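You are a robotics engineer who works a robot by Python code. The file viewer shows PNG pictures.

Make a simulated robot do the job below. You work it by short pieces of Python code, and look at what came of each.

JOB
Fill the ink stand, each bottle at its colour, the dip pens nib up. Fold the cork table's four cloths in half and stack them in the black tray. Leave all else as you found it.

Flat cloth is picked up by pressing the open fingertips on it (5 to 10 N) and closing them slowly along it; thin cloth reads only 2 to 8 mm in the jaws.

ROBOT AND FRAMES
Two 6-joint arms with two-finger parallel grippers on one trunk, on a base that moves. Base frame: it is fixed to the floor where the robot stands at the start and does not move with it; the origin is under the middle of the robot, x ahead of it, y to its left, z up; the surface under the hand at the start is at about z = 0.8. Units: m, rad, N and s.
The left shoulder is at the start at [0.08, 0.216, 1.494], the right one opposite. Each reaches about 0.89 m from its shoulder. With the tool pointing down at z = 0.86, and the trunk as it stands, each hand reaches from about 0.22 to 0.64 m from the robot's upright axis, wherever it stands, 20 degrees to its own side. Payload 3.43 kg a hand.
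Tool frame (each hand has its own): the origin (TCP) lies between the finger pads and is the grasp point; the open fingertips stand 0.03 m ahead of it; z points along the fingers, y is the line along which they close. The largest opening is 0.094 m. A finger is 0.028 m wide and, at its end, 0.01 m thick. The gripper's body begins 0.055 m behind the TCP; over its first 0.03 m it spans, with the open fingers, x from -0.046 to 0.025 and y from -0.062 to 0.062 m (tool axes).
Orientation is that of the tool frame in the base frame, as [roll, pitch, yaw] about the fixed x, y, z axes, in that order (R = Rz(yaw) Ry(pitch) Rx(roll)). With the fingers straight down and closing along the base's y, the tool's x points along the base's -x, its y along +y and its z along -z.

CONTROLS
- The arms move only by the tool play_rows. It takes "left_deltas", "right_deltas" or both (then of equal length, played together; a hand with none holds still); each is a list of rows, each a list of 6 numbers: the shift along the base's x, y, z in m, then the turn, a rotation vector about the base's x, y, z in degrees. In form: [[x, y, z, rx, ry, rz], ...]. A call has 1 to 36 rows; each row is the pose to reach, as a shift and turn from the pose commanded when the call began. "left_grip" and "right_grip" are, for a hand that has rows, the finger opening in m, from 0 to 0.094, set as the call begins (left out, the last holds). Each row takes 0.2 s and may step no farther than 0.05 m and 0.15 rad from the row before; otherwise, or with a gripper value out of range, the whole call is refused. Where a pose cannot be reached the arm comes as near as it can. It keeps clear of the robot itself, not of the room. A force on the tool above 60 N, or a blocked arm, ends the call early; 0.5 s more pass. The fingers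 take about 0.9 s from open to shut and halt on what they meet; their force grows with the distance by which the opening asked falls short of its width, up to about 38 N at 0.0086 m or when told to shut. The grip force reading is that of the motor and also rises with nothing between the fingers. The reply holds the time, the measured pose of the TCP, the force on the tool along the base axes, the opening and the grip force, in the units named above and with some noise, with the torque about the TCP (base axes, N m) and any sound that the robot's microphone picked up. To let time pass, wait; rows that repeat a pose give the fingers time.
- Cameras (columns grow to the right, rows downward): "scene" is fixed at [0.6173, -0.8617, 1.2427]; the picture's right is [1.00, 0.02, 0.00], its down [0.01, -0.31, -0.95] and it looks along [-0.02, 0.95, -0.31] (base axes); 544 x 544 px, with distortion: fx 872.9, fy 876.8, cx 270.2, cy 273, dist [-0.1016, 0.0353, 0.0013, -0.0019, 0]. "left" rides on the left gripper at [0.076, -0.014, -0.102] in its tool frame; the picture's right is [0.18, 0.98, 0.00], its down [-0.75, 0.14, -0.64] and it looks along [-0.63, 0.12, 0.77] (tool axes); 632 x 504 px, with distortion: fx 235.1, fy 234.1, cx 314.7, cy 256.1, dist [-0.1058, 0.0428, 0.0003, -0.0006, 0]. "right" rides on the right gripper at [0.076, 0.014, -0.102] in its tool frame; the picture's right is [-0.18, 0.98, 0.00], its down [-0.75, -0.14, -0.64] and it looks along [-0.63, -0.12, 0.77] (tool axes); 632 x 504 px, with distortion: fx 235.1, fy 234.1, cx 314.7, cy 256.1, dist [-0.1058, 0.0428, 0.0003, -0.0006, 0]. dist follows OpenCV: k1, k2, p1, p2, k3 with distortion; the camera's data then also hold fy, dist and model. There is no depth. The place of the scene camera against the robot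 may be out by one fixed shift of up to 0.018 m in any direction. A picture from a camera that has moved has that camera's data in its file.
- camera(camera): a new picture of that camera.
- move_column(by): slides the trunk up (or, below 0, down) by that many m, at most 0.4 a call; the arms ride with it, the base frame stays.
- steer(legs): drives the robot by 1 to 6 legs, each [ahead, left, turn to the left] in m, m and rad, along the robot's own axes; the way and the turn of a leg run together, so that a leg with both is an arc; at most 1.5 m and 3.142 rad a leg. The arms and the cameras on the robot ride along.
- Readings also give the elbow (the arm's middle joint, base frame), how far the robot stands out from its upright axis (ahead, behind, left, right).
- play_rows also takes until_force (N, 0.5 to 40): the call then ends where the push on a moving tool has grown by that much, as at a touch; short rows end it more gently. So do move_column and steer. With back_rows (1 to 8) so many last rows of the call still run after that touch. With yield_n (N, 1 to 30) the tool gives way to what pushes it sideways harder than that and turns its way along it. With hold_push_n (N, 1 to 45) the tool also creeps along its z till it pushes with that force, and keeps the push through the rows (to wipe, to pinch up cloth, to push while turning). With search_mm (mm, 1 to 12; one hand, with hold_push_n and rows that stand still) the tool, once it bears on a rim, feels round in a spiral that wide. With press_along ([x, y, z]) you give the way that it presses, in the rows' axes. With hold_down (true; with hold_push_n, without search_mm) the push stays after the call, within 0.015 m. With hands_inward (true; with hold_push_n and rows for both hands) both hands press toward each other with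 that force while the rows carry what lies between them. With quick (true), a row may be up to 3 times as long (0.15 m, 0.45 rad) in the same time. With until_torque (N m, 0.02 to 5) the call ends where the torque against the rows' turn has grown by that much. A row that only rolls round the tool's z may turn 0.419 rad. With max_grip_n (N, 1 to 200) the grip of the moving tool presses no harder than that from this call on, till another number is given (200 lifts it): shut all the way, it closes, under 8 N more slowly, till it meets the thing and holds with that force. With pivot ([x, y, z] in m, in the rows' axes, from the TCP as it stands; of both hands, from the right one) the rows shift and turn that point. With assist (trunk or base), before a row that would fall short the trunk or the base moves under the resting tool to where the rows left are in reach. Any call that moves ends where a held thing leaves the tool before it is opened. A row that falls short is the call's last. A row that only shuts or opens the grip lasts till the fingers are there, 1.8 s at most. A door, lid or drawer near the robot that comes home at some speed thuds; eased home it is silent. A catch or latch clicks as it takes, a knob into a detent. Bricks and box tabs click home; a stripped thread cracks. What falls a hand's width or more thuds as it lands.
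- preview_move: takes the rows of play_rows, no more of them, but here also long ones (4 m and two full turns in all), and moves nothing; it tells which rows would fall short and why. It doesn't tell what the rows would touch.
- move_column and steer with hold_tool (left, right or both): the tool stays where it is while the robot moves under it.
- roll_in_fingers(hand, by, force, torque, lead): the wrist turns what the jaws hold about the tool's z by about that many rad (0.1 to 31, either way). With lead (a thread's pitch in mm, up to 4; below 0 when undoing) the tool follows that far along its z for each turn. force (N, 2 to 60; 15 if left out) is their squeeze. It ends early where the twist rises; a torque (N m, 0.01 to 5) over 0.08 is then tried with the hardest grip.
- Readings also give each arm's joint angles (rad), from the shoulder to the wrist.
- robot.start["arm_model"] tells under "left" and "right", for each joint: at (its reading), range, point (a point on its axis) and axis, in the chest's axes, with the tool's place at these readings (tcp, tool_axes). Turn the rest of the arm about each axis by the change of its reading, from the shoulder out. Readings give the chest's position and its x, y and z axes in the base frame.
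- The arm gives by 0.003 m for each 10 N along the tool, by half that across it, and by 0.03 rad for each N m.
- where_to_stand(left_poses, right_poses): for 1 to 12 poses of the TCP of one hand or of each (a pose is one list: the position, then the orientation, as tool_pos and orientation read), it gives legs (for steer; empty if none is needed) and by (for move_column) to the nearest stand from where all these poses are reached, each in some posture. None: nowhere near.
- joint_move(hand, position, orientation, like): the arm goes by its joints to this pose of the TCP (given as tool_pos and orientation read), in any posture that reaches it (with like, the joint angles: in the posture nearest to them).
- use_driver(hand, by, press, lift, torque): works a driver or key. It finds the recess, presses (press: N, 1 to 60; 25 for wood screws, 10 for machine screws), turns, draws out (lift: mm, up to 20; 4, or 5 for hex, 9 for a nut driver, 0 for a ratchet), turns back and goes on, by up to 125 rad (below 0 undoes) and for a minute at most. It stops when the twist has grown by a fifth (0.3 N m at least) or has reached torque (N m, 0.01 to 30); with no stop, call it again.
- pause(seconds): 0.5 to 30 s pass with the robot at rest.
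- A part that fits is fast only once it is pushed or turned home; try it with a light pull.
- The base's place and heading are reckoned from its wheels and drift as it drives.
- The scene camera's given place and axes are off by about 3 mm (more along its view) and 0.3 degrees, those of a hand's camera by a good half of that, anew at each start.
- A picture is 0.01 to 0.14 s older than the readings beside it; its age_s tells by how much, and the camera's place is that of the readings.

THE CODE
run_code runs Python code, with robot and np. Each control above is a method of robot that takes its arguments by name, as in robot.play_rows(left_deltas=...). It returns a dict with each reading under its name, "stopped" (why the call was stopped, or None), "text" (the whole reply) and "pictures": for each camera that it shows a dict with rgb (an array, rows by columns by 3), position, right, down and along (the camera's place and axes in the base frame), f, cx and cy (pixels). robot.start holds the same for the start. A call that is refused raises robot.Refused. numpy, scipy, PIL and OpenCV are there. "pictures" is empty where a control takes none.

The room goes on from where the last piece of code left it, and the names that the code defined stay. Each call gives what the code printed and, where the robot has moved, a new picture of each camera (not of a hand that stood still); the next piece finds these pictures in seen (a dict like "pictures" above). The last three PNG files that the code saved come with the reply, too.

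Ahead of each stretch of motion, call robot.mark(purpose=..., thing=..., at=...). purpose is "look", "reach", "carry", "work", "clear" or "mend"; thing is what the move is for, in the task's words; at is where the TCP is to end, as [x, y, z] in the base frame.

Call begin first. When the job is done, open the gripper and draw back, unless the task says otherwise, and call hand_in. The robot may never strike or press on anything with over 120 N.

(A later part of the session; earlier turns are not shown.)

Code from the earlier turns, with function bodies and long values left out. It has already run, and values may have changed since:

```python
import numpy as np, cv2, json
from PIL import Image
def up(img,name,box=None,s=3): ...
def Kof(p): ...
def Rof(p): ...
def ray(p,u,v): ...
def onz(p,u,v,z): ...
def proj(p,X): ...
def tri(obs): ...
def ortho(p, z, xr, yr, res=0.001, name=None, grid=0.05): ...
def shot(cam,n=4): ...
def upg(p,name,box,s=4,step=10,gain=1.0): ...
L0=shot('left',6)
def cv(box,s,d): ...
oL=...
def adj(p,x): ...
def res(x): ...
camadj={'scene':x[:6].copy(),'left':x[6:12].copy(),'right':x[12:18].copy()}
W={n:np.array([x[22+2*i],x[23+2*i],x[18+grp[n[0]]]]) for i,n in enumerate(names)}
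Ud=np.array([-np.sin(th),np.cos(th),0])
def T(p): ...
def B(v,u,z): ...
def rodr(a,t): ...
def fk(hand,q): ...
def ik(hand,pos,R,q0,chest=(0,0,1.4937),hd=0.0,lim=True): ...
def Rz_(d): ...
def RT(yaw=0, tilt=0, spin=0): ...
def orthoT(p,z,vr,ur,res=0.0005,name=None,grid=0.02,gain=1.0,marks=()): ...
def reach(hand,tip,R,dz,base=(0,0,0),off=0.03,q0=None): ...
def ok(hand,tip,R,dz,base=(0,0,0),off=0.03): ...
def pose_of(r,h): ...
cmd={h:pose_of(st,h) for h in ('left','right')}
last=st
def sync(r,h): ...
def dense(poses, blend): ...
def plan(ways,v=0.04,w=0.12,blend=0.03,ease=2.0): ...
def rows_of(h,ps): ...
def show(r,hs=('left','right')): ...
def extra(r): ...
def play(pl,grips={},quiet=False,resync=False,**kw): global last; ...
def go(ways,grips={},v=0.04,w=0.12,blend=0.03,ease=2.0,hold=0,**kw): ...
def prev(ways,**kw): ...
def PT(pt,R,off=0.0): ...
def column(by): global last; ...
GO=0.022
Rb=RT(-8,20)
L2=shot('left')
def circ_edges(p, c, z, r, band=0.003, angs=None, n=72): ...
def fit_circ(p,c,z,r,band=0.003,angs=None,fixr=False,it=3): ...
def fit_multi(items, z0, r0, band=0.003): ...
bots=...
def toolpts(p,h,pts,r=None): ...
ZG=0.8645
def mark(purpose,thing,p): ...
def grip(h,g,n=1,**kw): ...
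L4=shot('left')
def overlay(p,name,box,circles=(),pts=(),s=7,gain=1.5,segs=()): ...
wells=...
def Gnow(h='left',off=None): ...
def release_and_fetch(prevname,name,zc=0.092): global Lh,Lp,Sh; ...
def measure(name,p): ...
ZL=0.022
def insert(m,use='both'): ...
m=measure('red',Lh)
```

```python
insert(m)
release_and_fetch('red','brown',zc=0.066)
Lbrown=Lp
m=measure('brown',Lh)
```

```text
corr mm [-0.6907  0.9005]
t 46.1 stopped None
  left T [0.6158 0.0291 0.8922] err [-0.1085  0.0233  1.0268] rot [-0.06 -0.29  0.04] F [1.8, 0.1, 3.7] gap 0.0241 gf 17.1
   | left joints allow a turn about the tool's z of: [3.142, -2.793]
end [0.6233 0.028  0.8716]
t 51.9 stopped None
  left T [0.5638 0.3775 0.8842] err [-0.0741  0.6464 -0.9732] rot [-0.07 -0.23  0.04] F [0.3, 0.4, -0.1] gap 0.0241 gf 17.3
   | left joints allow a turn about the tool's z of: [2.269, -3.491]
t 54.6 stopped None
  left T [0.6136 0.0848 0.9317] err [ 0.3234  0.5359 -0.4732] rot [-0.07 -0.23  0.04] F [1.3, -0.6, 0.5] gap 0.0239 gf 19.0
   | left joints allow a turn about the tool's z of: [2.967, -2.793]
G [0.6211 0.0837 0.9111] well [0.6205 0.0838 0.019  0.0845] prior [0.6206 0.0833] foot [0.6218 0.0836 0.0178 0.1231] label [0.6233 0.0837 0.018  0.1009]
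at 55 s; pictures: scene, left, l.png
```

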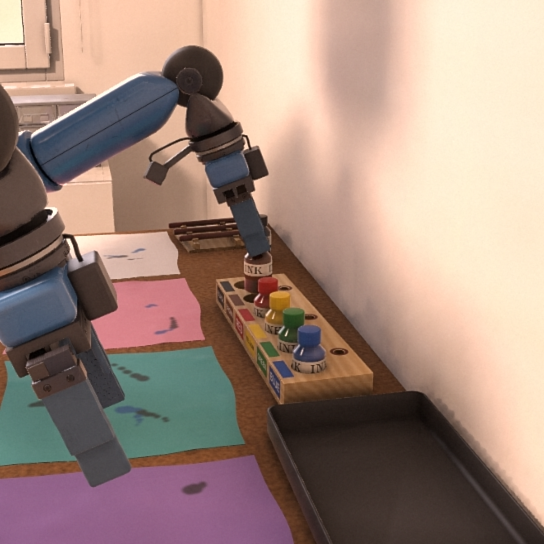

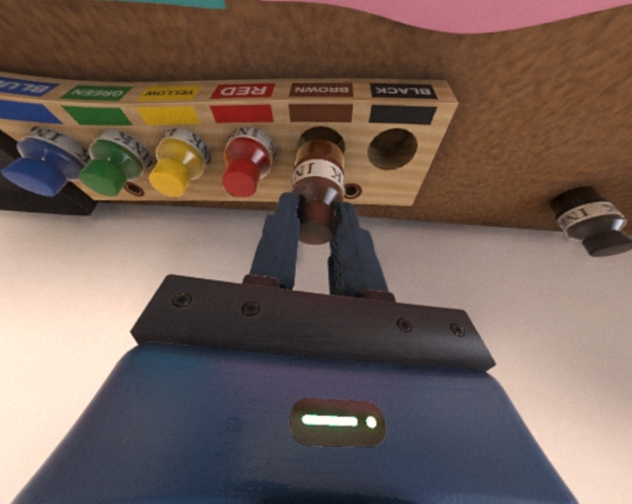

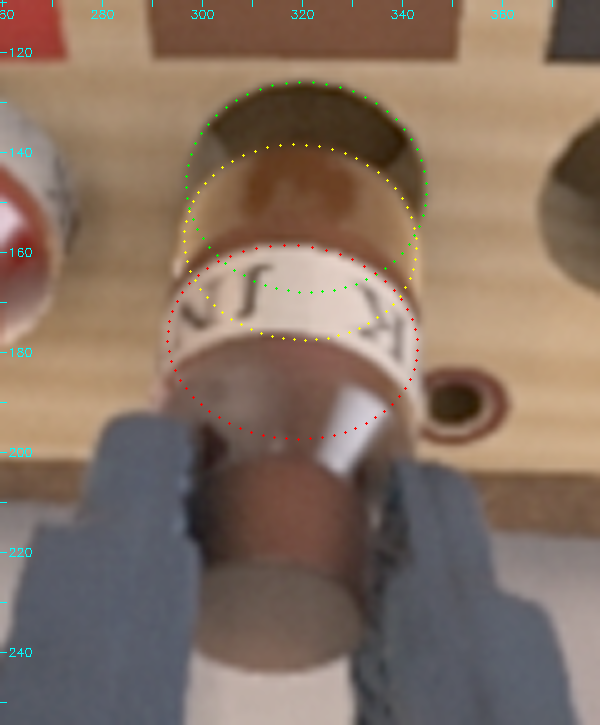

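```python
Lbrown_h=Lh
insert(m)
bots['black']=np.array([0.6780,0.3695])
release_and_fetch('brown','black',zc=0.066)
Lblack=Lp
m=measure('black',Lh)
upg(Lbrown,'r.png',(330,100,632,280),4,gain=1.4)
upg(Lblack,'s.png',(330,20,632,240),4,gain=1.4)
```

```text
corr mm [-1.6269  0.1498]
t 56.8 stopped None
  left T [0.6116 0.0849 0.8921] err [-0.0562  0.4446  0.9268] rot [-0.06 -0.29  0.04] F [0.8, 0.4, 2.8] gap 0.0241 gf 18.5
   | left joints allow a turn about the tool's z of: [2.967, -2.793]
end [0.6191 0.0839 0.8715]
t 62.2 stopped None
  left T [0.6708 0.3709 0.8849] err [ 0.1326  0.4011 -0.2732] rot [ 0.09 -0.1  -0.07] F [0.7, -0.7, 1.5] gap 0.0239 gf 17.2
   | left joints allow a turn about the tool's z of: [2.443, -3.491]
t 64.2 stopped stopped in row 7 (left hand): the held thing left the tool; the commanded pose is now the measured one
  left T [0.6271 0.2061 0.9503] err [ 2.8314 68.0364 18.1268] rot [ 0.21 -0.27 -0.14] F [1.3, 0.2, 0.3] gap 0.0081 gf 0.1
   | left joints allow a turn about the tool's z of: [2.793, -3.142]
   | stopped in row 7 (left hand): the held thing left the tool; the commanded pose is now the measured one
G [0.6346 0.2051 0.9297] well [0.6171 0.1394 0.019  0.0216] prior [0.6169 0.1392] foot [0.6355 0.2039 0.0178 0.5694] label [0.6352 0.2049 0.018  0.3857]
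at 64 s; pictures: scene, left, l.png, r.png, s.png
```

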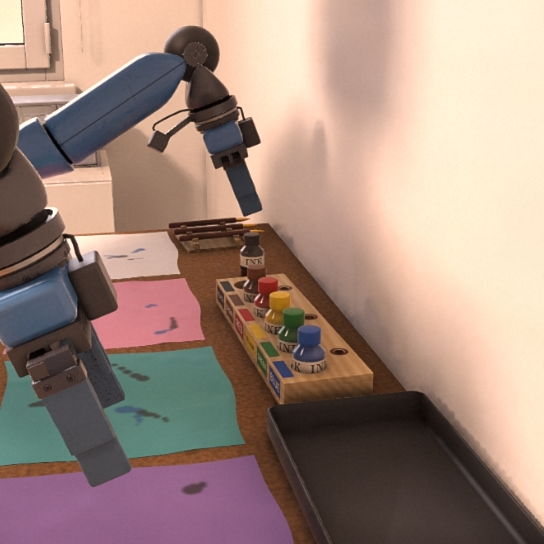

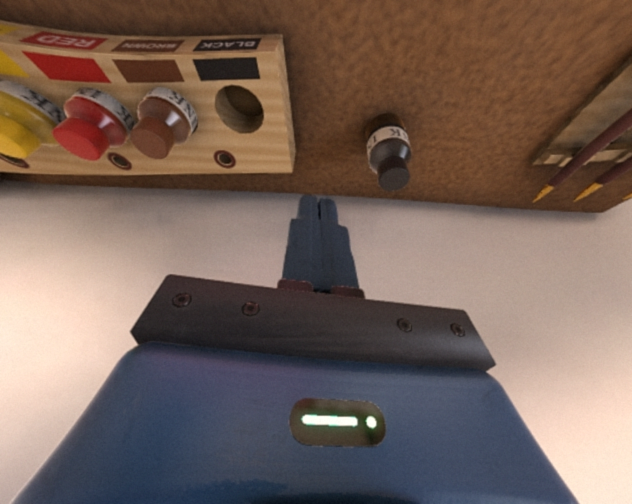

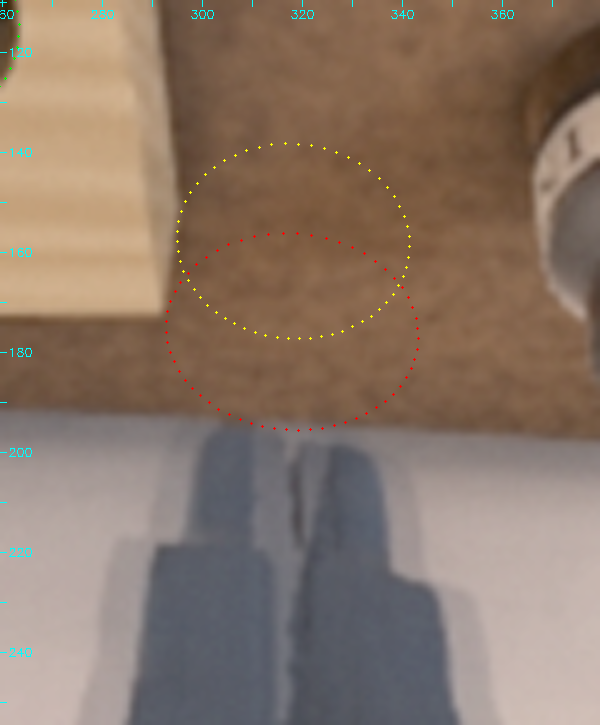

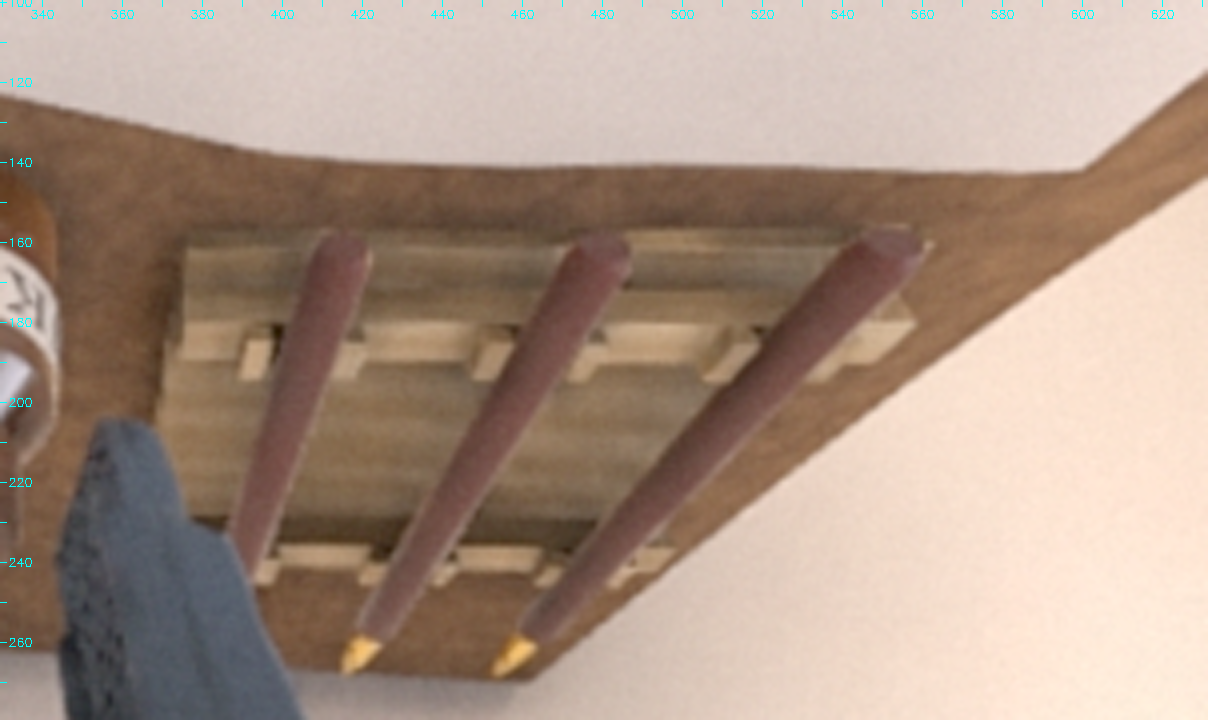

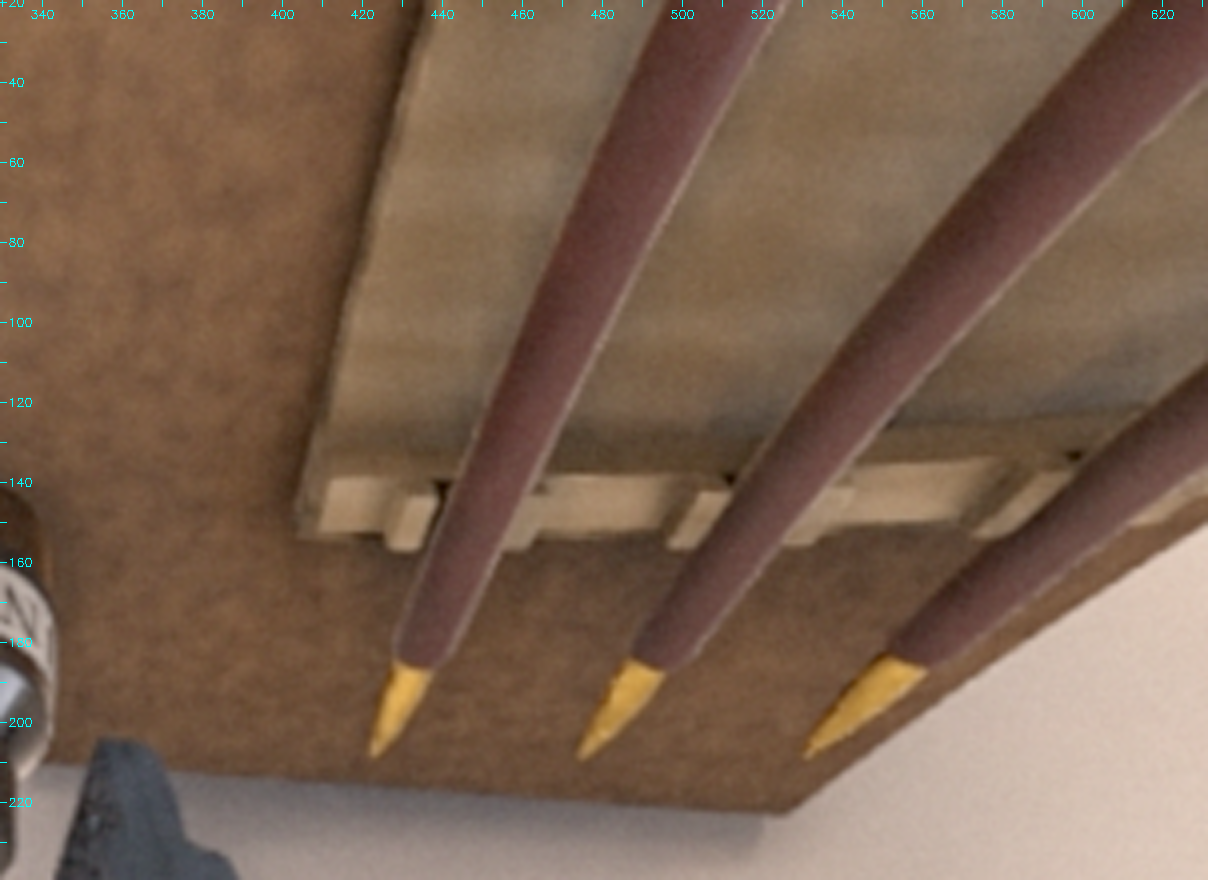

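```python
L5=shot('left');S5=shot('scene')
print(last['text'][-400:])
c=T(onz(L5,394.5,178,0.871)); print(c)
f=fit_circ(L5,c,0.871,0.0124,angs=np.arange(-100,101,5))[0]; print(f)
f2=fit_circ(L5,f,0.823,0.018,0.002,angs=np.arange(115,246,5),fixr=True)[0]; print(f2)
overlay(L5,'l.png',(340,90,450,210),[(*f[:2],0.871,0.0124,(0,255,0)),(*f[:2],0.801,0.0178,(255,255,0))],gain=1.8)
upg(S5,'s.png',(160,200,340,340),6,gain=1.4)
overlay(Lblack,'r.png',(250,110,400,260),[(*bots['black'],0.871,0.0124,(0,255,0))],s=6,gain=1.8)
```

```text
a turn about the tool's z of: [2.793, -3.142]
trunk travel left (down, up): [-0.675, 0.165]
robot x, y, heading: [-0.0015, 0.0006, 0.0]
stands out: [0.59, 0.33, 0.39, 0.4]
chest position: [0.0004, 0.0006, 1.3437]
chest axes: [[1.0, 0.0001, -0.0003], [-0.0001, 1.0, -0.0005], [0.0003, 0.0005, 1.0]]
stopped in row 7 (left hand): the held thing left the tool; the commanded pose is now the measured one
[0.6443 0.2654 0.871 ]
[0.6454 0.2648 0.0122 0.1779]
[0.6463 0.2654 0.018  0.205 ]
at 64 s; pictures: l.png, s.png, r.png
```

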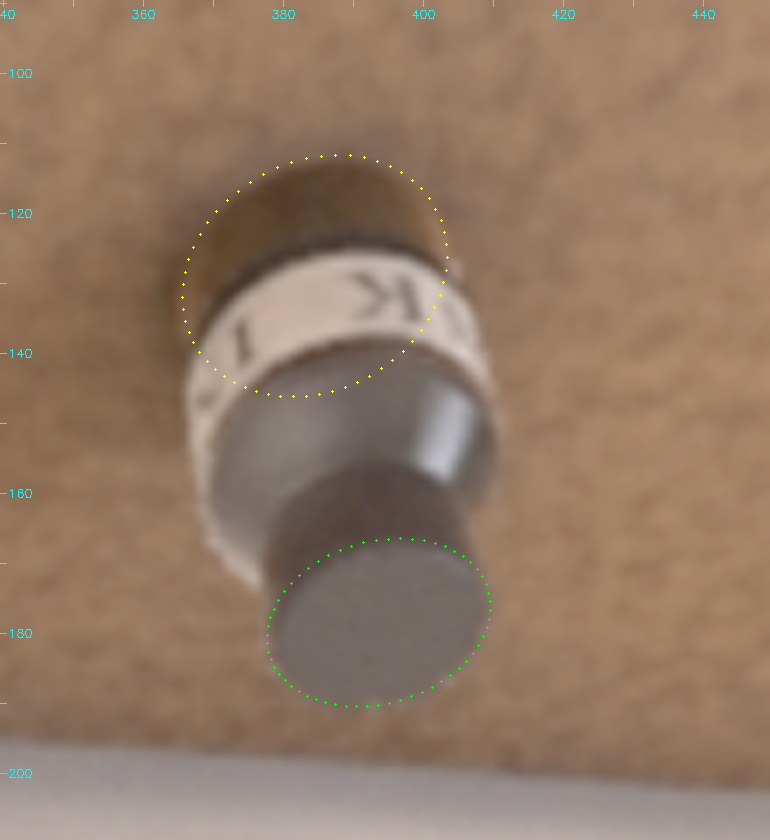

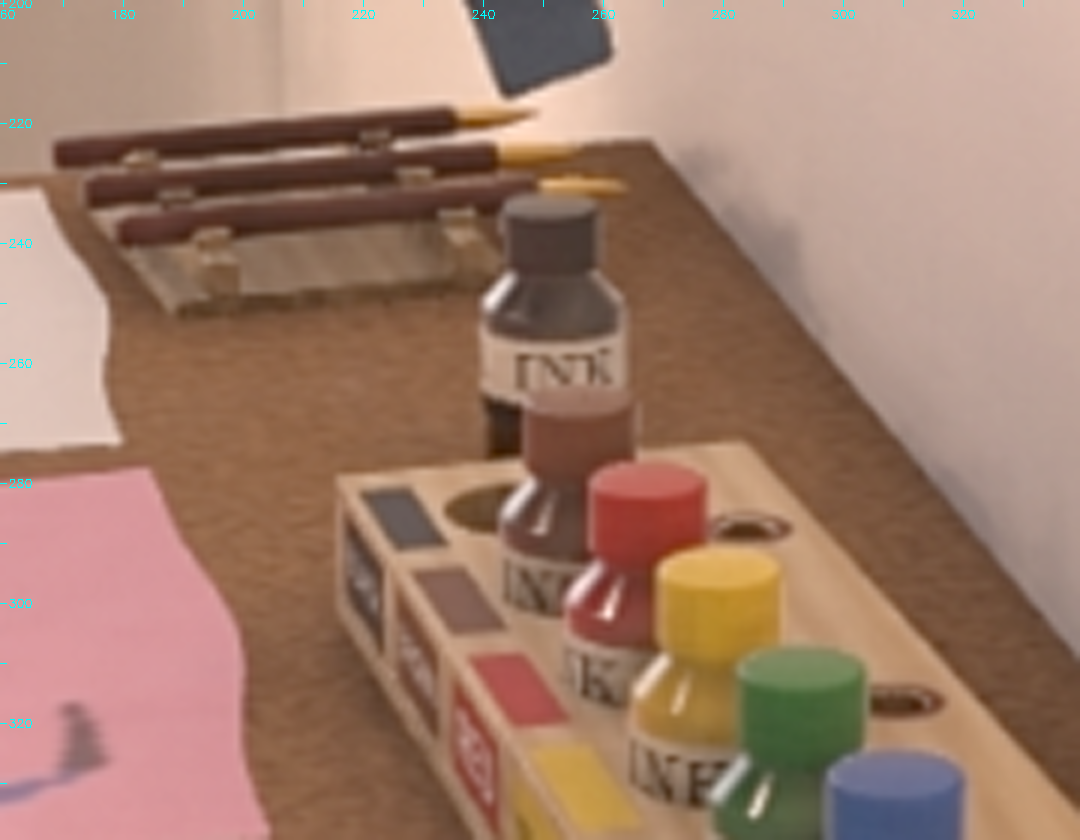

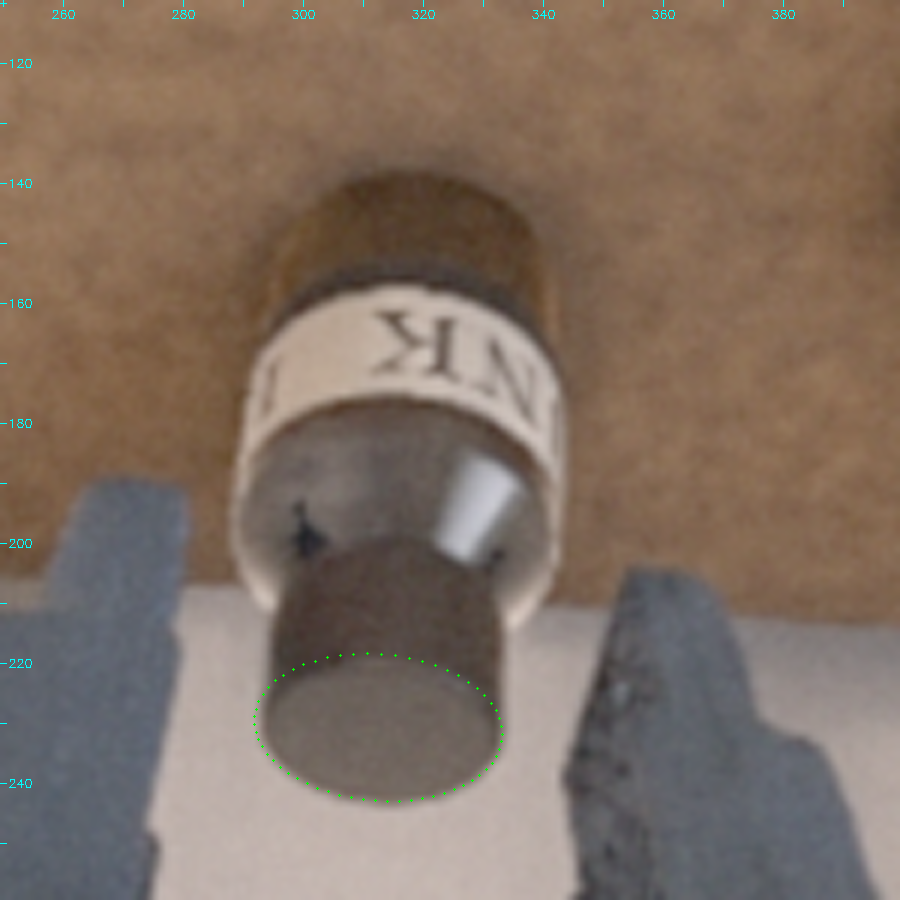

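```python
b=np.array([0.6455,0.2651]); tgt=PT((b[0],b[1],ZG),Rb,GO)
mark('mend','black ink bottle',tgt[0])
go({'left':[PT((b[0],b[1],0.915),Rb,GO),tgt]},{'left':0.046},v=0.018,blend=0.02,quiet=True)
r=grip('left',0.0,max_grip_n=30)
assert 0.018<r['left_finger_gap']<0.028
w=wells['black']; tgt=PT((w[0]-0.0008,w[1],ZG+0.047),Rb,GO)
mark('carry','black ink bottle',PT((w[0],w[1],ZG+0.009),Rb,GO)[0])
r=go({'left':[PT((b[0],b[1],ZG+0.052),Rb,GO),tgt]},v=0.025,blend=0.025)
Lh=shot('left'); Lblack_h=Lh
m=measure('black',Lh)
```

```text
t 67.8 stopped None
  left T [0.6375 0.2658 0.8852] err [-0.4243 -0.4235  0.0268] rot [ 0.31 -0.09 -0.1 ] F [1.4, -0.4, 0.3] gap 0.0237 gf 28.3
   | left joints allow a turn about the tool's z of: [2.618, -3.316]
t 69.8 stopped None
  left T [0.6088 0.1401 0.9321] err [ 0.2121 -0.1891 -0.0732] rot [-0.09 -0.   -0.01] F [1.3, 0.5, -1.4] gap 0.0237 gf 28.2
   | left joints allow a turn about the tool's z of: [2.967, -2.967]
G [0.6163 0.139  0.9114] well [0.6169 0.1393 0.019  0.0832] prior [0.6169 0.1392] foot [0.6172 0.139  0.0178 0.1028] label [0.6186 0.1388 0.018  0.1016]
at 70 s; pictures: scene, left, l.png
```

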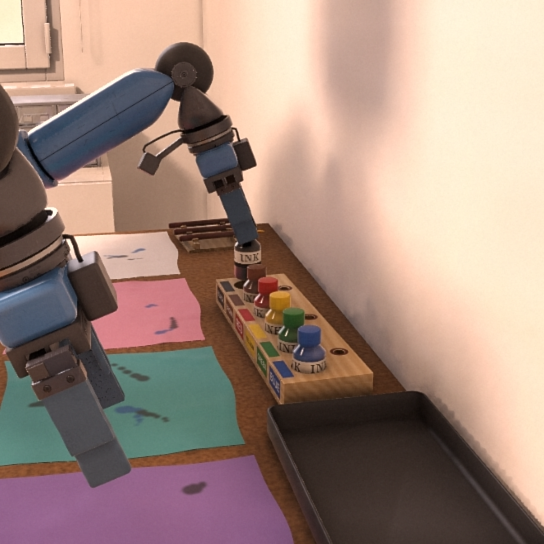

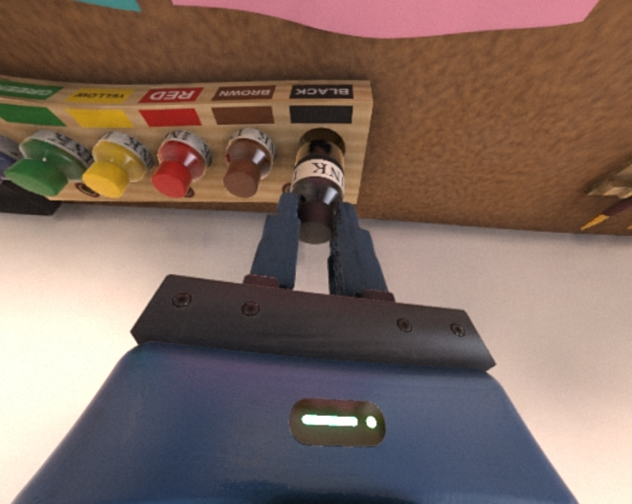

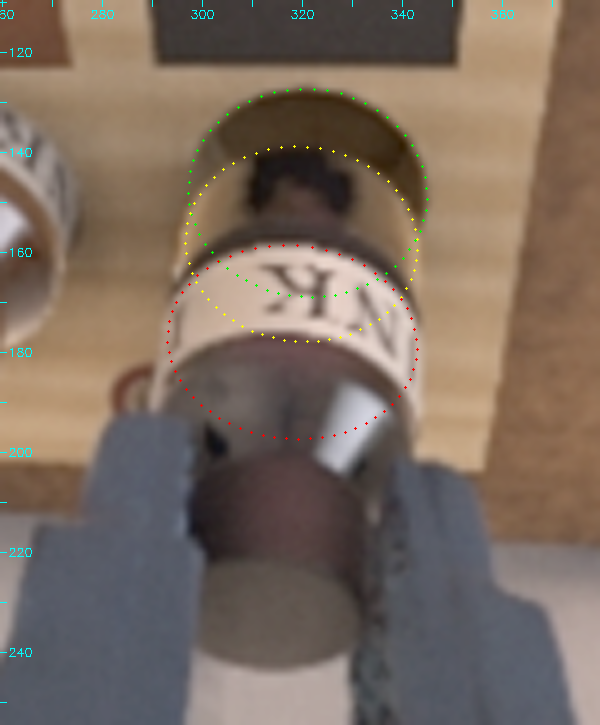

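```python
insert(m)
oB=cv((330,100),4,dict(p1b=(341,253),p2b=(600,251),p3b=(890,245),p2n=(368,640),p2t=(345,673),p3n=(525,640),p3t=(494,675)))
oK=cv((330,20),4,dict(p1n=(415,667),p1t=(373,759),p2n=(647,665),p2t=(578,761),p3n=(908,664),p3t=(806,759)))
for n in ('p1b','p2b','p3b','p1n','p2n','p3n','p2t','p3t'):
    obs=[(p,*o[n]) for p,o in ((L0,oL),(Lbrown,oB),(Lblack,oK)) if n in o]
    X,e=tri(obs); print(n,T(X),np.round(e,4))
a=[orthoT(p,0.822,(0.53,0.72),(0.40,0.58),0.0003,gain=1.5,grid=0.01) for p in (Lbrown,Lblack)]
Image.fromarray(np.hstack(a)).save('l.png')
for n in ('wh1','wh2','wh3'):
    for nm,p in (('L2',L2),('L4',L4),('L5',L5),('Lbrown_h',Lbrown_h)):
        try: print(n,nm,fit_circ(p,T(W[n]),0.8361,0.0104,0.002)[0])
        except Exception as e: pass
```

```text
corr mm [-0.5829  0.3707]
t 72.4 stopped stopped in row 8 (left hand): the force on the tool changed by as much as was asked; the commanded pose now lies on the row's line, as far along as the tool got
  left T [0.6086 0.14   0.8933] err [ 0.6618 -0.5237  2.1268] rot [-0.09 -0.   -0.01] F [1.0, -0.6, 0.2] gap 0.0237 gf 28.6
   | left joints allow a turn about the tool's z of: [2.967, -2.967]
   | stopped in row 8 (left hand): the force on the tool changed by as much as was asked; the commanded pose now lies on the row's line, as far along as the tool got
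end [0.616  0.1389 0.8726]
p1b [0.5523 0.4385 0.8214] [0.0006 0.0006]
p2b [0.5466 0.4797 0.8221] [0.0001 0.0001]
p3b [0.5413 0.5234 0.8217] [0.0001 0.0001]
p1n [0.6657 0.4451 0.8359] [0.0004 0.0004]
p2n [0.6691 0.4926 0.8246] [0.0008 0.0006 0.0007]
p3n [0.6643 0.5362 0.8241] [0.0009 0.0006 0.0009]
p2t [0.6988 0.4998 0.8194] [0.0008 0.0004 0.0012]
p3t [0.6912 0.5427 0.8207] [0.0007 0.0006 0.0012]
wh1 L2 [0.6638 0.1141 0.0103 0.004 ]
wh1 L4 [0.6628 0.1132 0.0101 0.1685]
wh1 L5 [0.664  0.1141 0.0103 0.0802]
wh1 Lbrown_h [0.6635 0.1145 0.0101 0.1028]
wh2 L2 [0.6716 0.0015 0.0104 0.1696]
wh2 L4 [0.6704 0.0023 0.0103 0.094 ]
wh2 L5 [0.6717 0.0018 0.0105 0.1187]
wh2 Lbrown_h [0.6708 0.0035 0.0115 0.0982]
wh3 L2 [ 0.6785 -0.1098  0.011   0.3299]
wh3 L4 [ 0.678  -0.109   0.0101  0.0859]
wh3 L5 [ 0.6799 -0.1112  0.0103  0.241 ]
wh3 Lbrown_h [ 0.6794 -0.1096  0.0102  0.231 ]
at 72 s; pictures: scene, left, l.png
```

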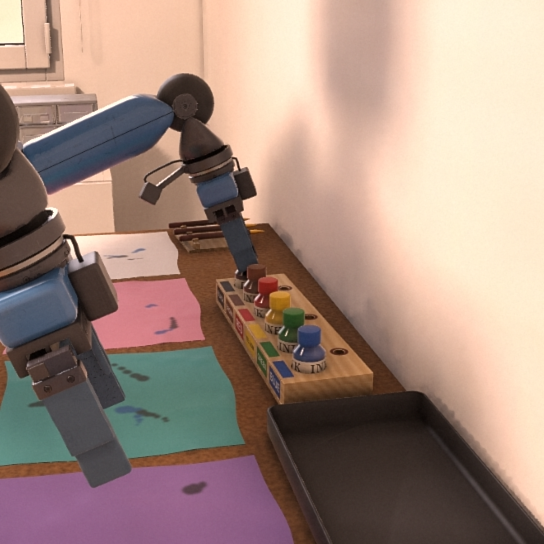

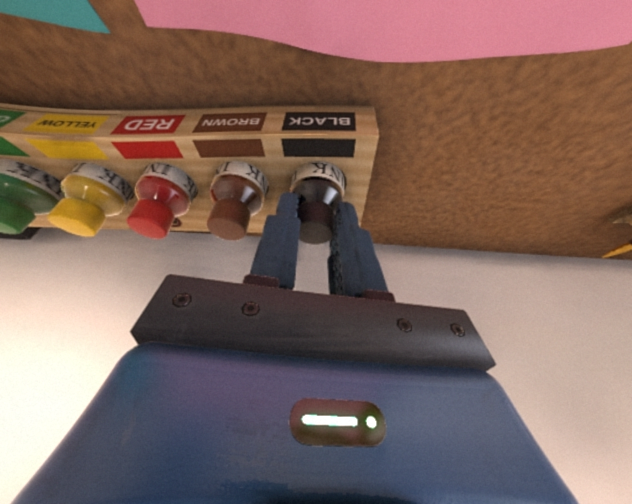

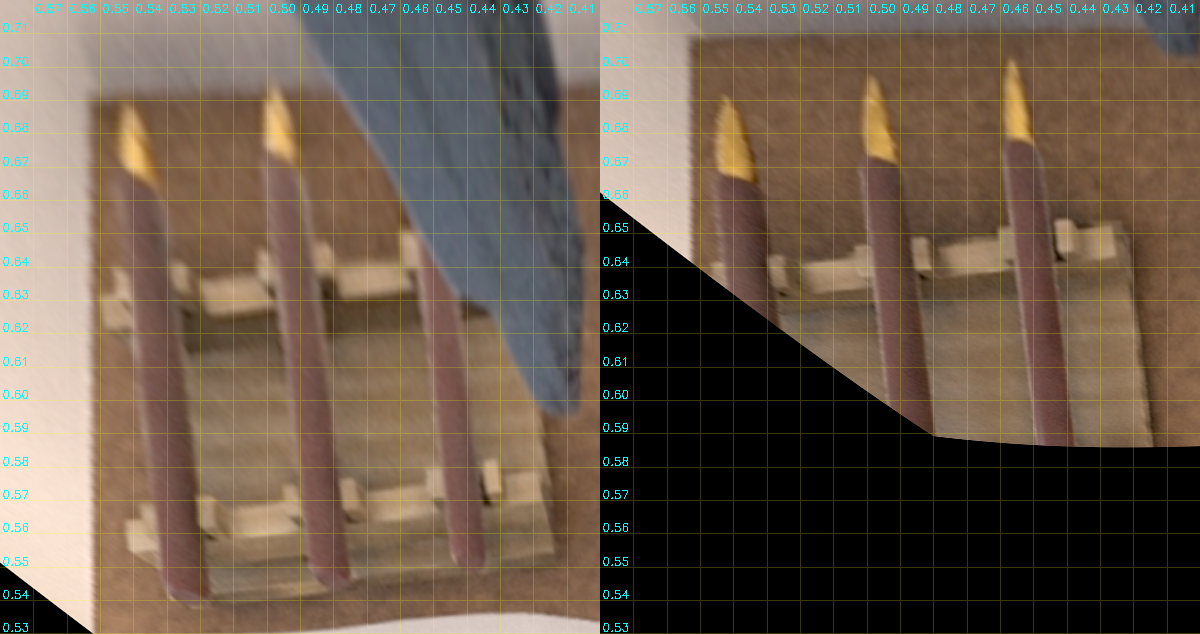

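```python
S6=shot('scene'); Sa=adj(S6,camadj['scene'])
P,R=pose_of(last,'left')
# rectify the scene picture into the tool's x-z plane
res_=0.0004; xs=np.arange(0.14,-0.08,-res_); zs=np.arange(-0.27,0.06,res_)
Xg,Zg=np.meshgrid(xs,zs); X=P+Xg[...,None]*R[:,0]+Zg[...,None]*R[:,2]-0.014*R[:,1]
uv=proj(Sa,X).astype(np.float32); im=cv2.remap(Sa['rgb'],uv[...,0],uv[...,1],cv2.INTER_CUBIC)
ov=im.copy()
for x in np.arange(-0.08,0.14,0.02): c=int((0.14-x)/res_); cv2.line(ov,(c,0),(c,2000),(255,255,0),1); cv2.putText(im,'%.2f'%x,(c+2,12),0,0.38,(0,0,255),1)
for z in np.arange(-0.26,0.06,0.02): c=int((z+0.27)/res_); cv2.line(ov,(0,c),(2000,c),(255,255,0),1); cv2.putText(im,'%.2f'%z,(2,c-2),0,0.38,(0,0,255),1)
Image.fromarray(cv2.addWeighted(ov,.3,im,.7,0)).save('s.png')
upg(S6,'r.png',(180,100,544,480),3,gain=1.2)
print(last['left_joint angles'])
```

```text
[0.117, 0.202, 0.0, 1.77, 0.014, -1.623, -0.035]
at 72 s; pictures: s.png, r.png
```

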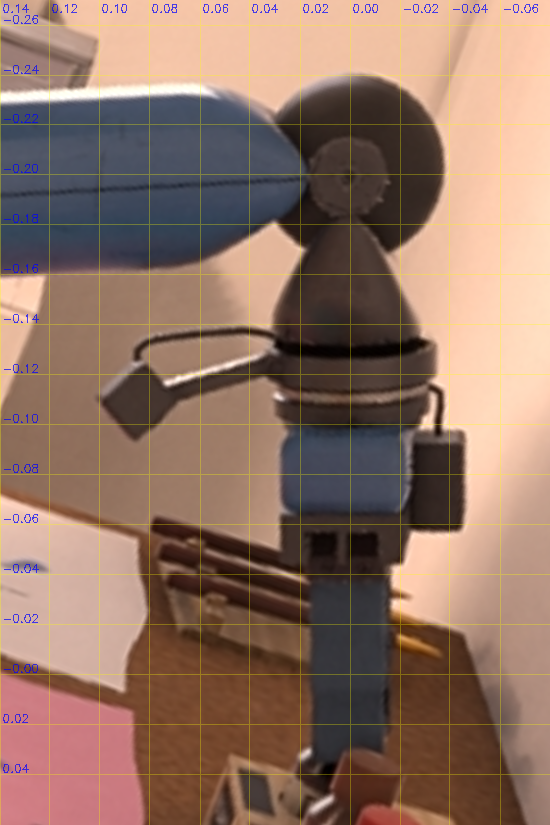

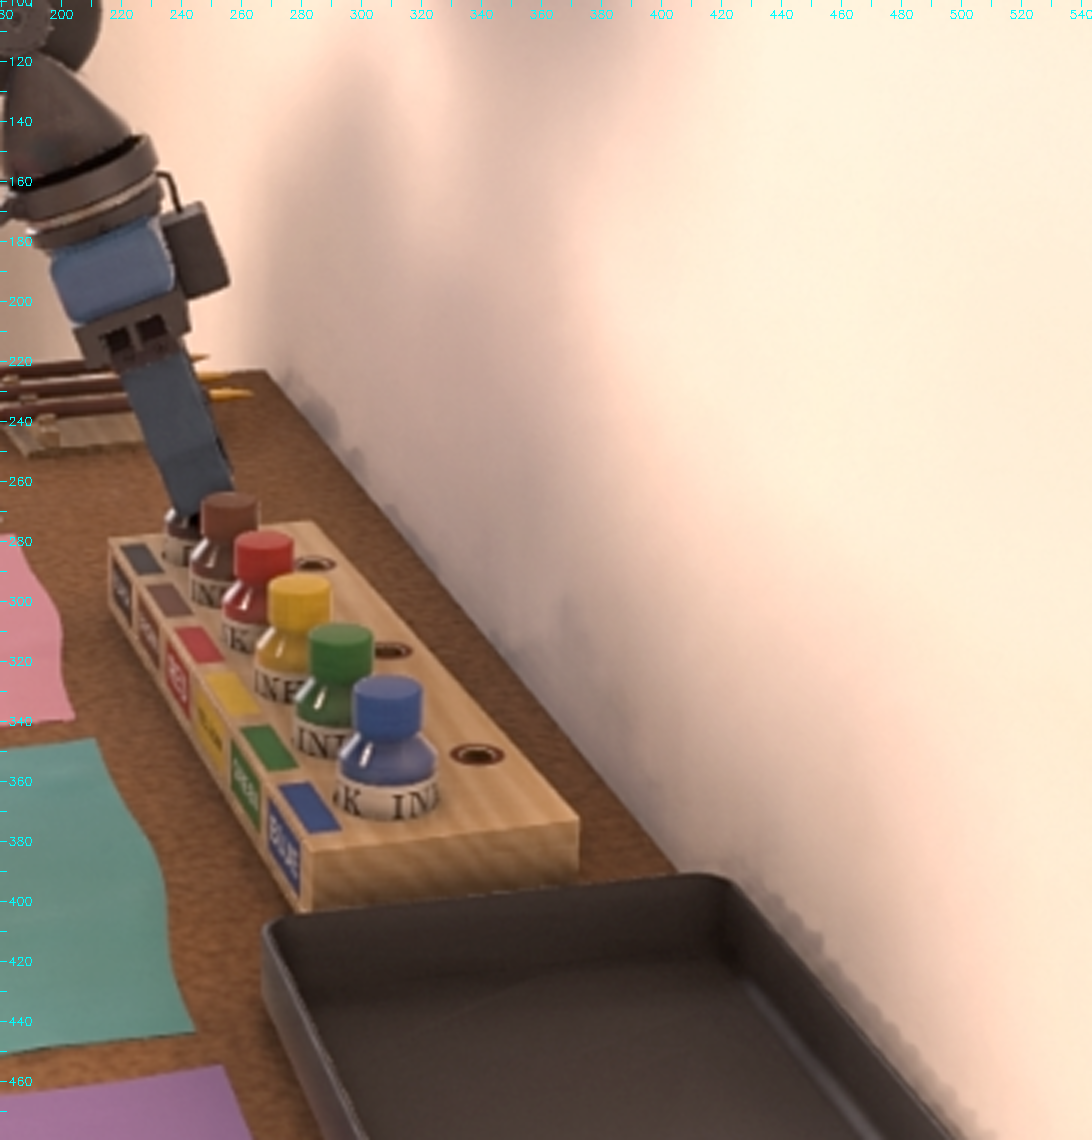

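```python
pens={1:(np.array([0.5523,0.4385]),np.array([0.677,0.4545])),2:(np.array([0.5466,0.4802]),np.array([0.6715,0.4958])),3:(np.array([0.5413,0.5234]),np.array([0.666,0.5390]))}
holes={1:np.array([0.6636,0.1143]),2:np.array([0.6708,0.0024]),3:np.array([0.6780,-0.1092])}
PO=0.020
def sim(h,poses,q0,base,dz):
    c=B(base[0],base[1],1.4937+dz); q=np.array(q0,float); out=[]
    for p,R in poses:
        q,e,pts=ik(h,p,R,q,c,np.radians(base[2])); out.append((q.copy(),e,T(pts[3])))
    Q=np.array([o[0] for o in out])
    return 'emax %.4f minelb %.2f min|w| %.2f maxstep %.2f end %s elbow %s'%(max(o[1] for o in out),Q[:,3].min(),np.abs(Q[:,5]).min(),np.abs(np.diff(Q,axis=0)).max(),Q[-1].round(2),out[-1][2].round(2))
save=dict(cmd)
for base in ((0,0.15,0),(0,0.13,0)):
 for pn,hn in ((1,3),(2,2),(3,1)):
  for yaw in (5,-10,-25):
    b,n=pens[pn]; d=(n-b)/np.linalg.norm(n-b); g=n-0.007*d; h=holes[hn]
    cmd['left']=PT((*g,0.8215),RT(7.1,0),PO)
    ws=[PT((g[0]-0.003,g[1],0.88),RT(7.1,0),PO),PT((0.66,0.3,1.01),RT((7+yaw)/2,50),PO),PT((*h,1.02),RT(yaw,90),PO),PT((*h,0.926),RT(yaw,90),PO)]
    pl=plan({'left':ws})['left']
    print(base,pn,hn,yaw,len(pl),sim('left',pl,last['left_joint angles'],base,-0.15))
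cmd.update(save)
```

```text
(0, 0.15, 0) 1 3 5 23 emax 0.0267 minelb 0.30 min|w| 1.01 maxstep 0.39 end [-0.74  0.79  0.    0.33 -1.83 -1.08  2.09] elbow [0.3  0.09 1.16]
(0, 0.15, 0) 1 3 -10 23 emax 0.0000 minelb 0.55 min|w| 0.72 maxstep 0.29 end [-0.67  0.65  0.    0.55 -1.97 -0.8   2.11] elbow [0.28 0.15 1.08]
(0, 0.15, 0) 1 3 -25 24 emax 0.0000 minelb 0.84 min|w| 0.36 maxstep 0.46 end [-0.58  0.48  0.    0.84 -2.15 -0.43  2.19] elbow [0.27 0.2  1.04]
(0, 0.15, 0) 2 2 5 21 emax 0.0000 minelb 0.95 min|w| 0.92 maxstep 0.23 end [-0.62  0.41  0.    0.95 -1.72 -0.94  1.83] elbow [0.24 0.21 1.03]
(0, 0.15, 0) 2 2 -10 21 emax 0.0000 minelb 1.02 min|w| 0.57 maxstep 0.31 end [-0.53  0.27  0.    1.17 -1.77 -0.59  1.81] elbow [0.22 0.25 1.  ]
(0, 0.15, 0) 2 2 -25 21 emax 0.0000 minelb 1.02 min|w| 0.19 maxstep 0.56 end [-0.4   0.2   0.    1.26 -2.08 -0.21  2.09] elbow [0.21 0.28 1.  ]
(0, 0.15, 0) 3 1 5 19 emax 0.0000 minelb 0.96 min|w| 0.76 maxstep 0.26 end [-0.45  0.14  0.    1.34 -1.66 -0.76  1.7 ] elbow [0.19 0.29 0.99]
(0, 0.15, 0) 3 1 -10 19 emax 0.0000 minelb 0.97 min|w| 0.37 maxstep 0.37 end [-0.32  0.05  0.    1.45 -1.74 -0.37  1.75] elbow [0.17 0.31 0.98]
(0, 0.15, 0) 3 1 -25 20 emax 0.0000 minelb 0.96 min|w| 0.06 maxstep 1.31 end [-0.16  0.02  0.    1.48  2.4  -0.08 -2.4 ] elbow [0.17 0.33 0.98]
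(0, 0.13, 0) 1 3 5 23 emax 0.0135 minelb 0.03 min|w| 0.99 maxstep 0.51 end [-0.72  0.91  0.    0.03 -1.92 -1.12  2.28] elbow [0.29 0.1  1.11]
(0, 0.13, 0) 1 3 -10 23 emax 0.0000 minelb 0.72 min|w| 0.69 maxstep 0.28 end [-0.65  0.55  0.    0.72 -1.91 -0.75  2.02] elbow [0.27 0.15 1.05]
(0, 0.13, 0) 1 3 -25 24 emax 0.0000 minelb 0.94 min|w| 0.33 maxstep 0.46 end [-0.55  0.42  0.    0.94 -2.12 -0.39  2.15] elbow [0.26 0.2  1.03]
(0, 0.13, 0) 2 2 5 21 emax 0.0000 minelb 0.98 min|w| 0.90 maxstep 0.23 end [-0.59  0.36  0.    1.04 -1.71 -0.91  1.79] elbow [0.24 0.21 1.02]
(0, 0.13, 0) 2 2 -10 21 emax 0.0000 minelb 0.98 min|w| 0.54 maxstep 0.32 end [-0.49  0.23  0.    1.23 -1.76 -0.55  1.79] elbow [0.21 0.25 1.  ]
(0, 0.13, 0) 2 2 -25 21 emax 0.0000 minelb 0.98 min|w| 0.15 maxstep 0.62 end [-0.36  0.17  0.    1.31 -2.14 -0.17  2.15] elbow [0.21 0.27 0.99]
(0, 0.13, 0) 3 1 5 19 emax 0.0000 minelb 0.91 min|w| 0.72 maxstep 0.27 end [-0.41  0.11  0.    1.39 -1.66 -0.72  1.69] elbow [0.19 0.28 0.99]
(0, 0.13, 0) 3 1 -10 19 emax 0.0000 minelb 0.91 min|w| 0.32 maxstep 0.39 end [-0.27  0.02  0.    1.49 -1.76 -0.32  1.77] elbow [0.16 0.3  0.98]
(0, 0.13, 0) 3 1 -25 20 emax 0.0000 minelb 0.91 min|w| 0.11 maxstep 0.77 end [-0.11  0.    0.    1.51  2.07 -0.12 -2.07] elbow [0.16 0.31 0.98]
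at 72 s; pictures: none, as the robot has not moved
```

```python
def steer(legs,**kw):
    global last
    r=robot.steer(legs=[[float(a) for a in l] for l in legs],**kw); last=r
    for h in cmd: sync(r,h)
    show(r); extra(r); print(r['robot x, y, heading'],r['chest position']); return r
g=T(cmd['left'][0]+GO*cmd['left'][1][:,2])
mark('clear','black ink bottle',PT((g[0],g[1],0.92),Rb,GO)[0])
grip('left',0.044,quiet=True)
Lrel=shot('left',2)
Rp=RT(7.1,0)
pre=(0.645,0.451,0.915)
mark('reach','first dip pen',PT(pre,RT(7.1,6),PO)[0])
go({'left':[PT((g[0],g[1],0.915),Rb,GO),PT((pre[0],pre[1]-0.14,pre[2]),RT(7.1,6),PO)]},v=0.04,blend=0.025)
L6=shot('left');R6=shot('right');S6=shot('scene'); st6=last
d=0.14*Ud
r=steer([[d[0],d[1],0]])
L7=shot('left');R7=shot('right');S7=shot('scene'); st7=last
```

```text
t 74.9 stopped None
  left T [0.6426 0.3112 0.935 ] err [-0.4556  0.3922  0.1096] rot [ 0.01  0.23 -0.  ] F [1.1, -0.8, -1.1] gap 0.0437 gf 0.1
   | left joints allow a turn about the tool's z of: [2.793, -2.967]
t 76.9 stopped None
  left T [0.6428 0.4521 0.9346] err [0. 0. 0.] rot [0. 0. 0.] F [0.9, -0.9, 0.2] gap 0.0437 gf 0.1
  right T [ 0.4095 -0.2891  0.9587] err [0. 0. 0.] rot [0. 0. 0.] F [-0.2, 0.3, -0.4] gap 0.094 gf 0.1
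[-0.0356, 0.1376, -0.001] [-0.0304, 0.1379, 1.3437]
at 77 s; pictures: scene, right, left
```

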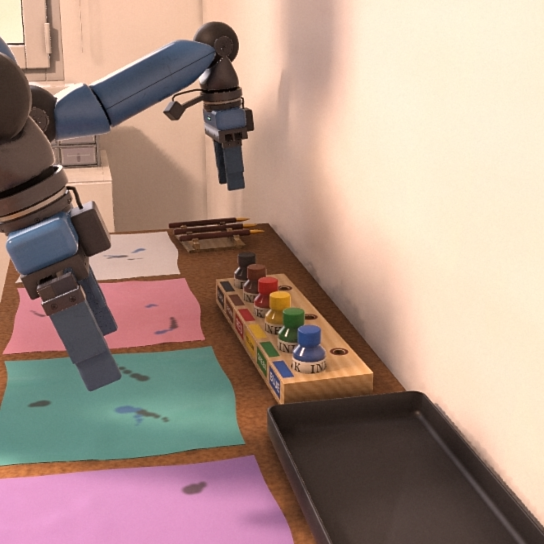

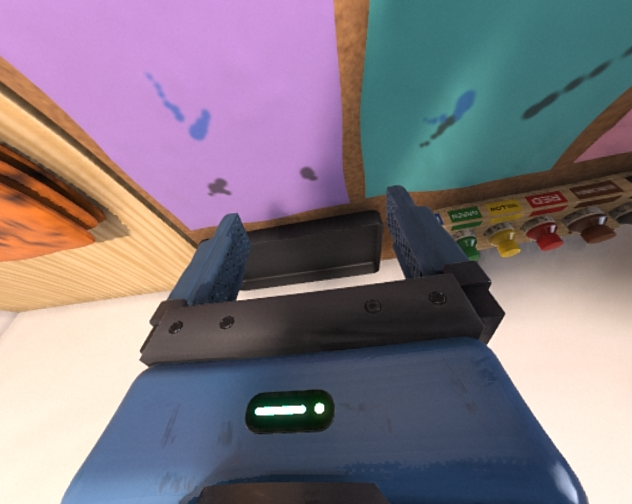

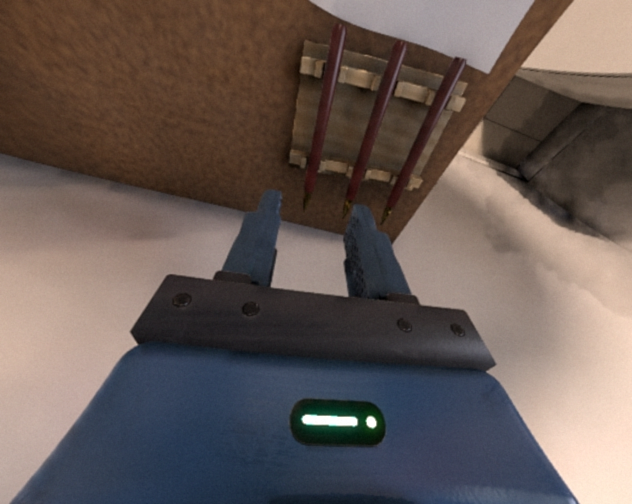

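```python
def shift_between(pa,pb,z,vr,ur,res=0.0005):
    def pre(p):
        a=orthoT(p,z,vr,ur,res,grid=0).astype(np.float32); a=np.log(a.mean(2)+8)
        a=cv2.GaussianBlur(a,(0,0),1.5)-cv2.GaussianBlur(a,(0,0),8); return a
    a,b=pre(pa),pre(pb); m=int(0.008/res)
    c=cv2.matchTemplate(b,a[m:-m,m:-m],cv2.TM_CCOEFF_NORMED); i,j=np.unravel_index(c.argmax(),c.shape)
    def sub(y0,y1,y2): return 0.5*(y0-y2)/(y0-2*y1+y2)
    di=i+(sub(*c[i-1:i+2,j]) if 0<i<2*m else 0)-m; dj=j+(sub(*c[i,j-1:j+2]) if 0<j<2*m else 0)-m
    return np.array([-di*res*1000,-dj*res*1000,c.max()])
for z in (0.798,0.800,0.802):
    print(z,'L',shift_between(L6,L7,z,(0.58,0.70),(0.30,0.40)),'R',shift_between(R6,R7,z,(0.40,0.56),(-0.42,-0.28)),shift_between(R6,R7,z,(0.42,0.57),(-0.28,-0.18)), 'L5/L6',shift_between(L5,L6,z,(0.58,0.70),(0.30,0.40)))
def penmarks(off=(0,0)): return [(*(pens[k][j]+off),0.0047) for k in pens for j in (0,1)]
a=[orthoT(p,0.8215,(0.52,0.72),(0.40,0.58),0.0003,gain=1.8,grid=0.01,marks=penmarks()) for p in (L6,L7)]
Image.fromarray(np.hstack(a)).save('l.png')
```

```text
0.798 L [ 0.4343 -1.402   0.9087] R [ 0.6814 -0.7153  0.8459] [ 0.5926 -0.7228  0.8248] L5/L6 [ 0.1801 -0.2586  0.8988]
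0.8 L [ 0.4258 -0.1669  0.8997] R [0.6308 0.5145 0.8354] [0.554  0.5141 0.8184] L5/L6 [0.5866 0.4942 0.8995]
0.802 L [0.4252 1.0617 0.9001] R [0.5303 1.738  0.8165] [0.5765 1.7505 0.8001] L5/L6 [0.9864 1.2518 0.8901]
at 77 s; pictures: l.png
```

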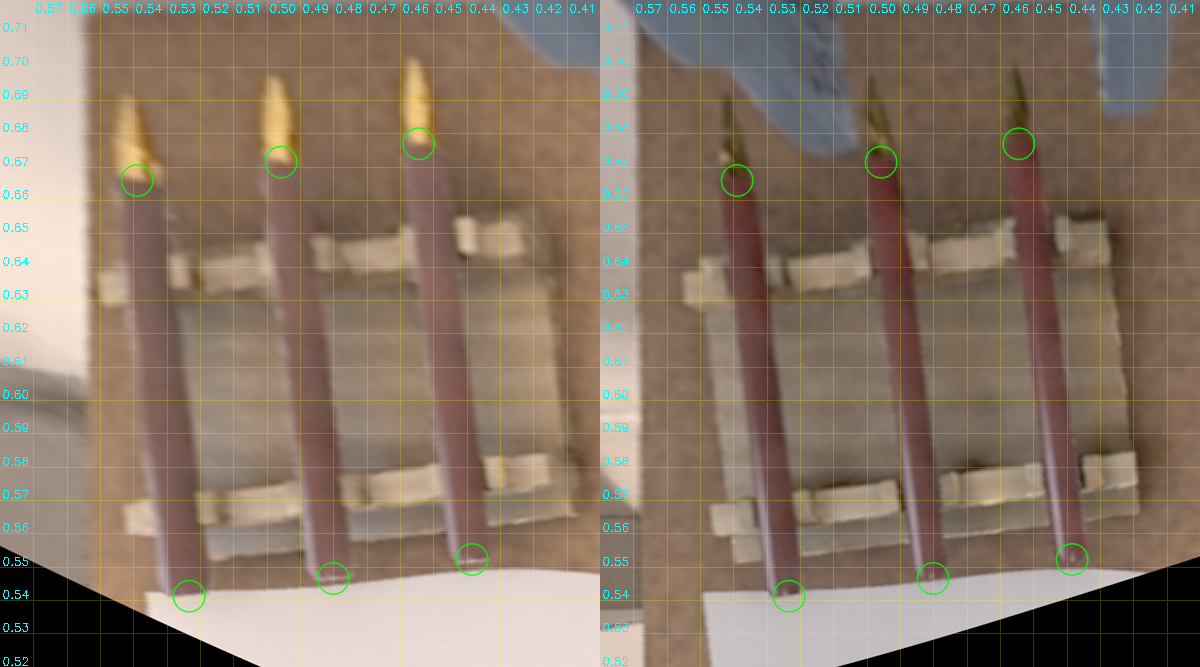

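```python
drift=np.array([0.0005,0.0])
def pen_grasp(k):
    b,n=pens[k]; d=(n-b)/np.linalg.norm(n-b); return n-0.0065*d+drift+[0,0.0003],d
g,d=pen_grasp(1); tgt=PT((*g,0.8220),Rp,PO)
mark('reach','first dip pen',tgt[0])
r=go({'left':[PT((*g,0.865),Rp,PO),tgt]},{'left':0.028},v=0.025,blend=0.02)
Lq=shot('left',2)
print(r['left_wrist_force'])
if abs(r['left_wrist_force'][2])<4:
    r=grip('left',0.0,max_grip_n=25)
Lg=shot('left')
upg(Lq,'r.png',(220,0,440,280),4,gain=1.8)
upg(Lg,'l.png',(220,0,440,280),4,gain=1.8)
```

```text
t 78.6 stopped None
  left T [0.671  0.452  0.8427] err [ 0.3394 -1.9253  0.7   ] rot [-0.02 -0.01 -0.01] F [1.4, -0.3, 0.2] gap 0.0277 gf 0.1
   | left joints allow a turn about the tool's z of: [2.793, -2.967]
[1.4, -0.3, 0.2]
t 79.9 stopped None
  left T [0.6709 0.452  0.8427] err [ 0.2394 -1.9253  0.7   ] rot [-0.06  0.1  -0.13] F [0.2, -0.3, 0.8] gap 0.0094 gf 23.2
   | left joints allow a turn about the tool's z of: [2.793, -2.967]
at 80 s; pictures: scene, left, r.png, l.png
```

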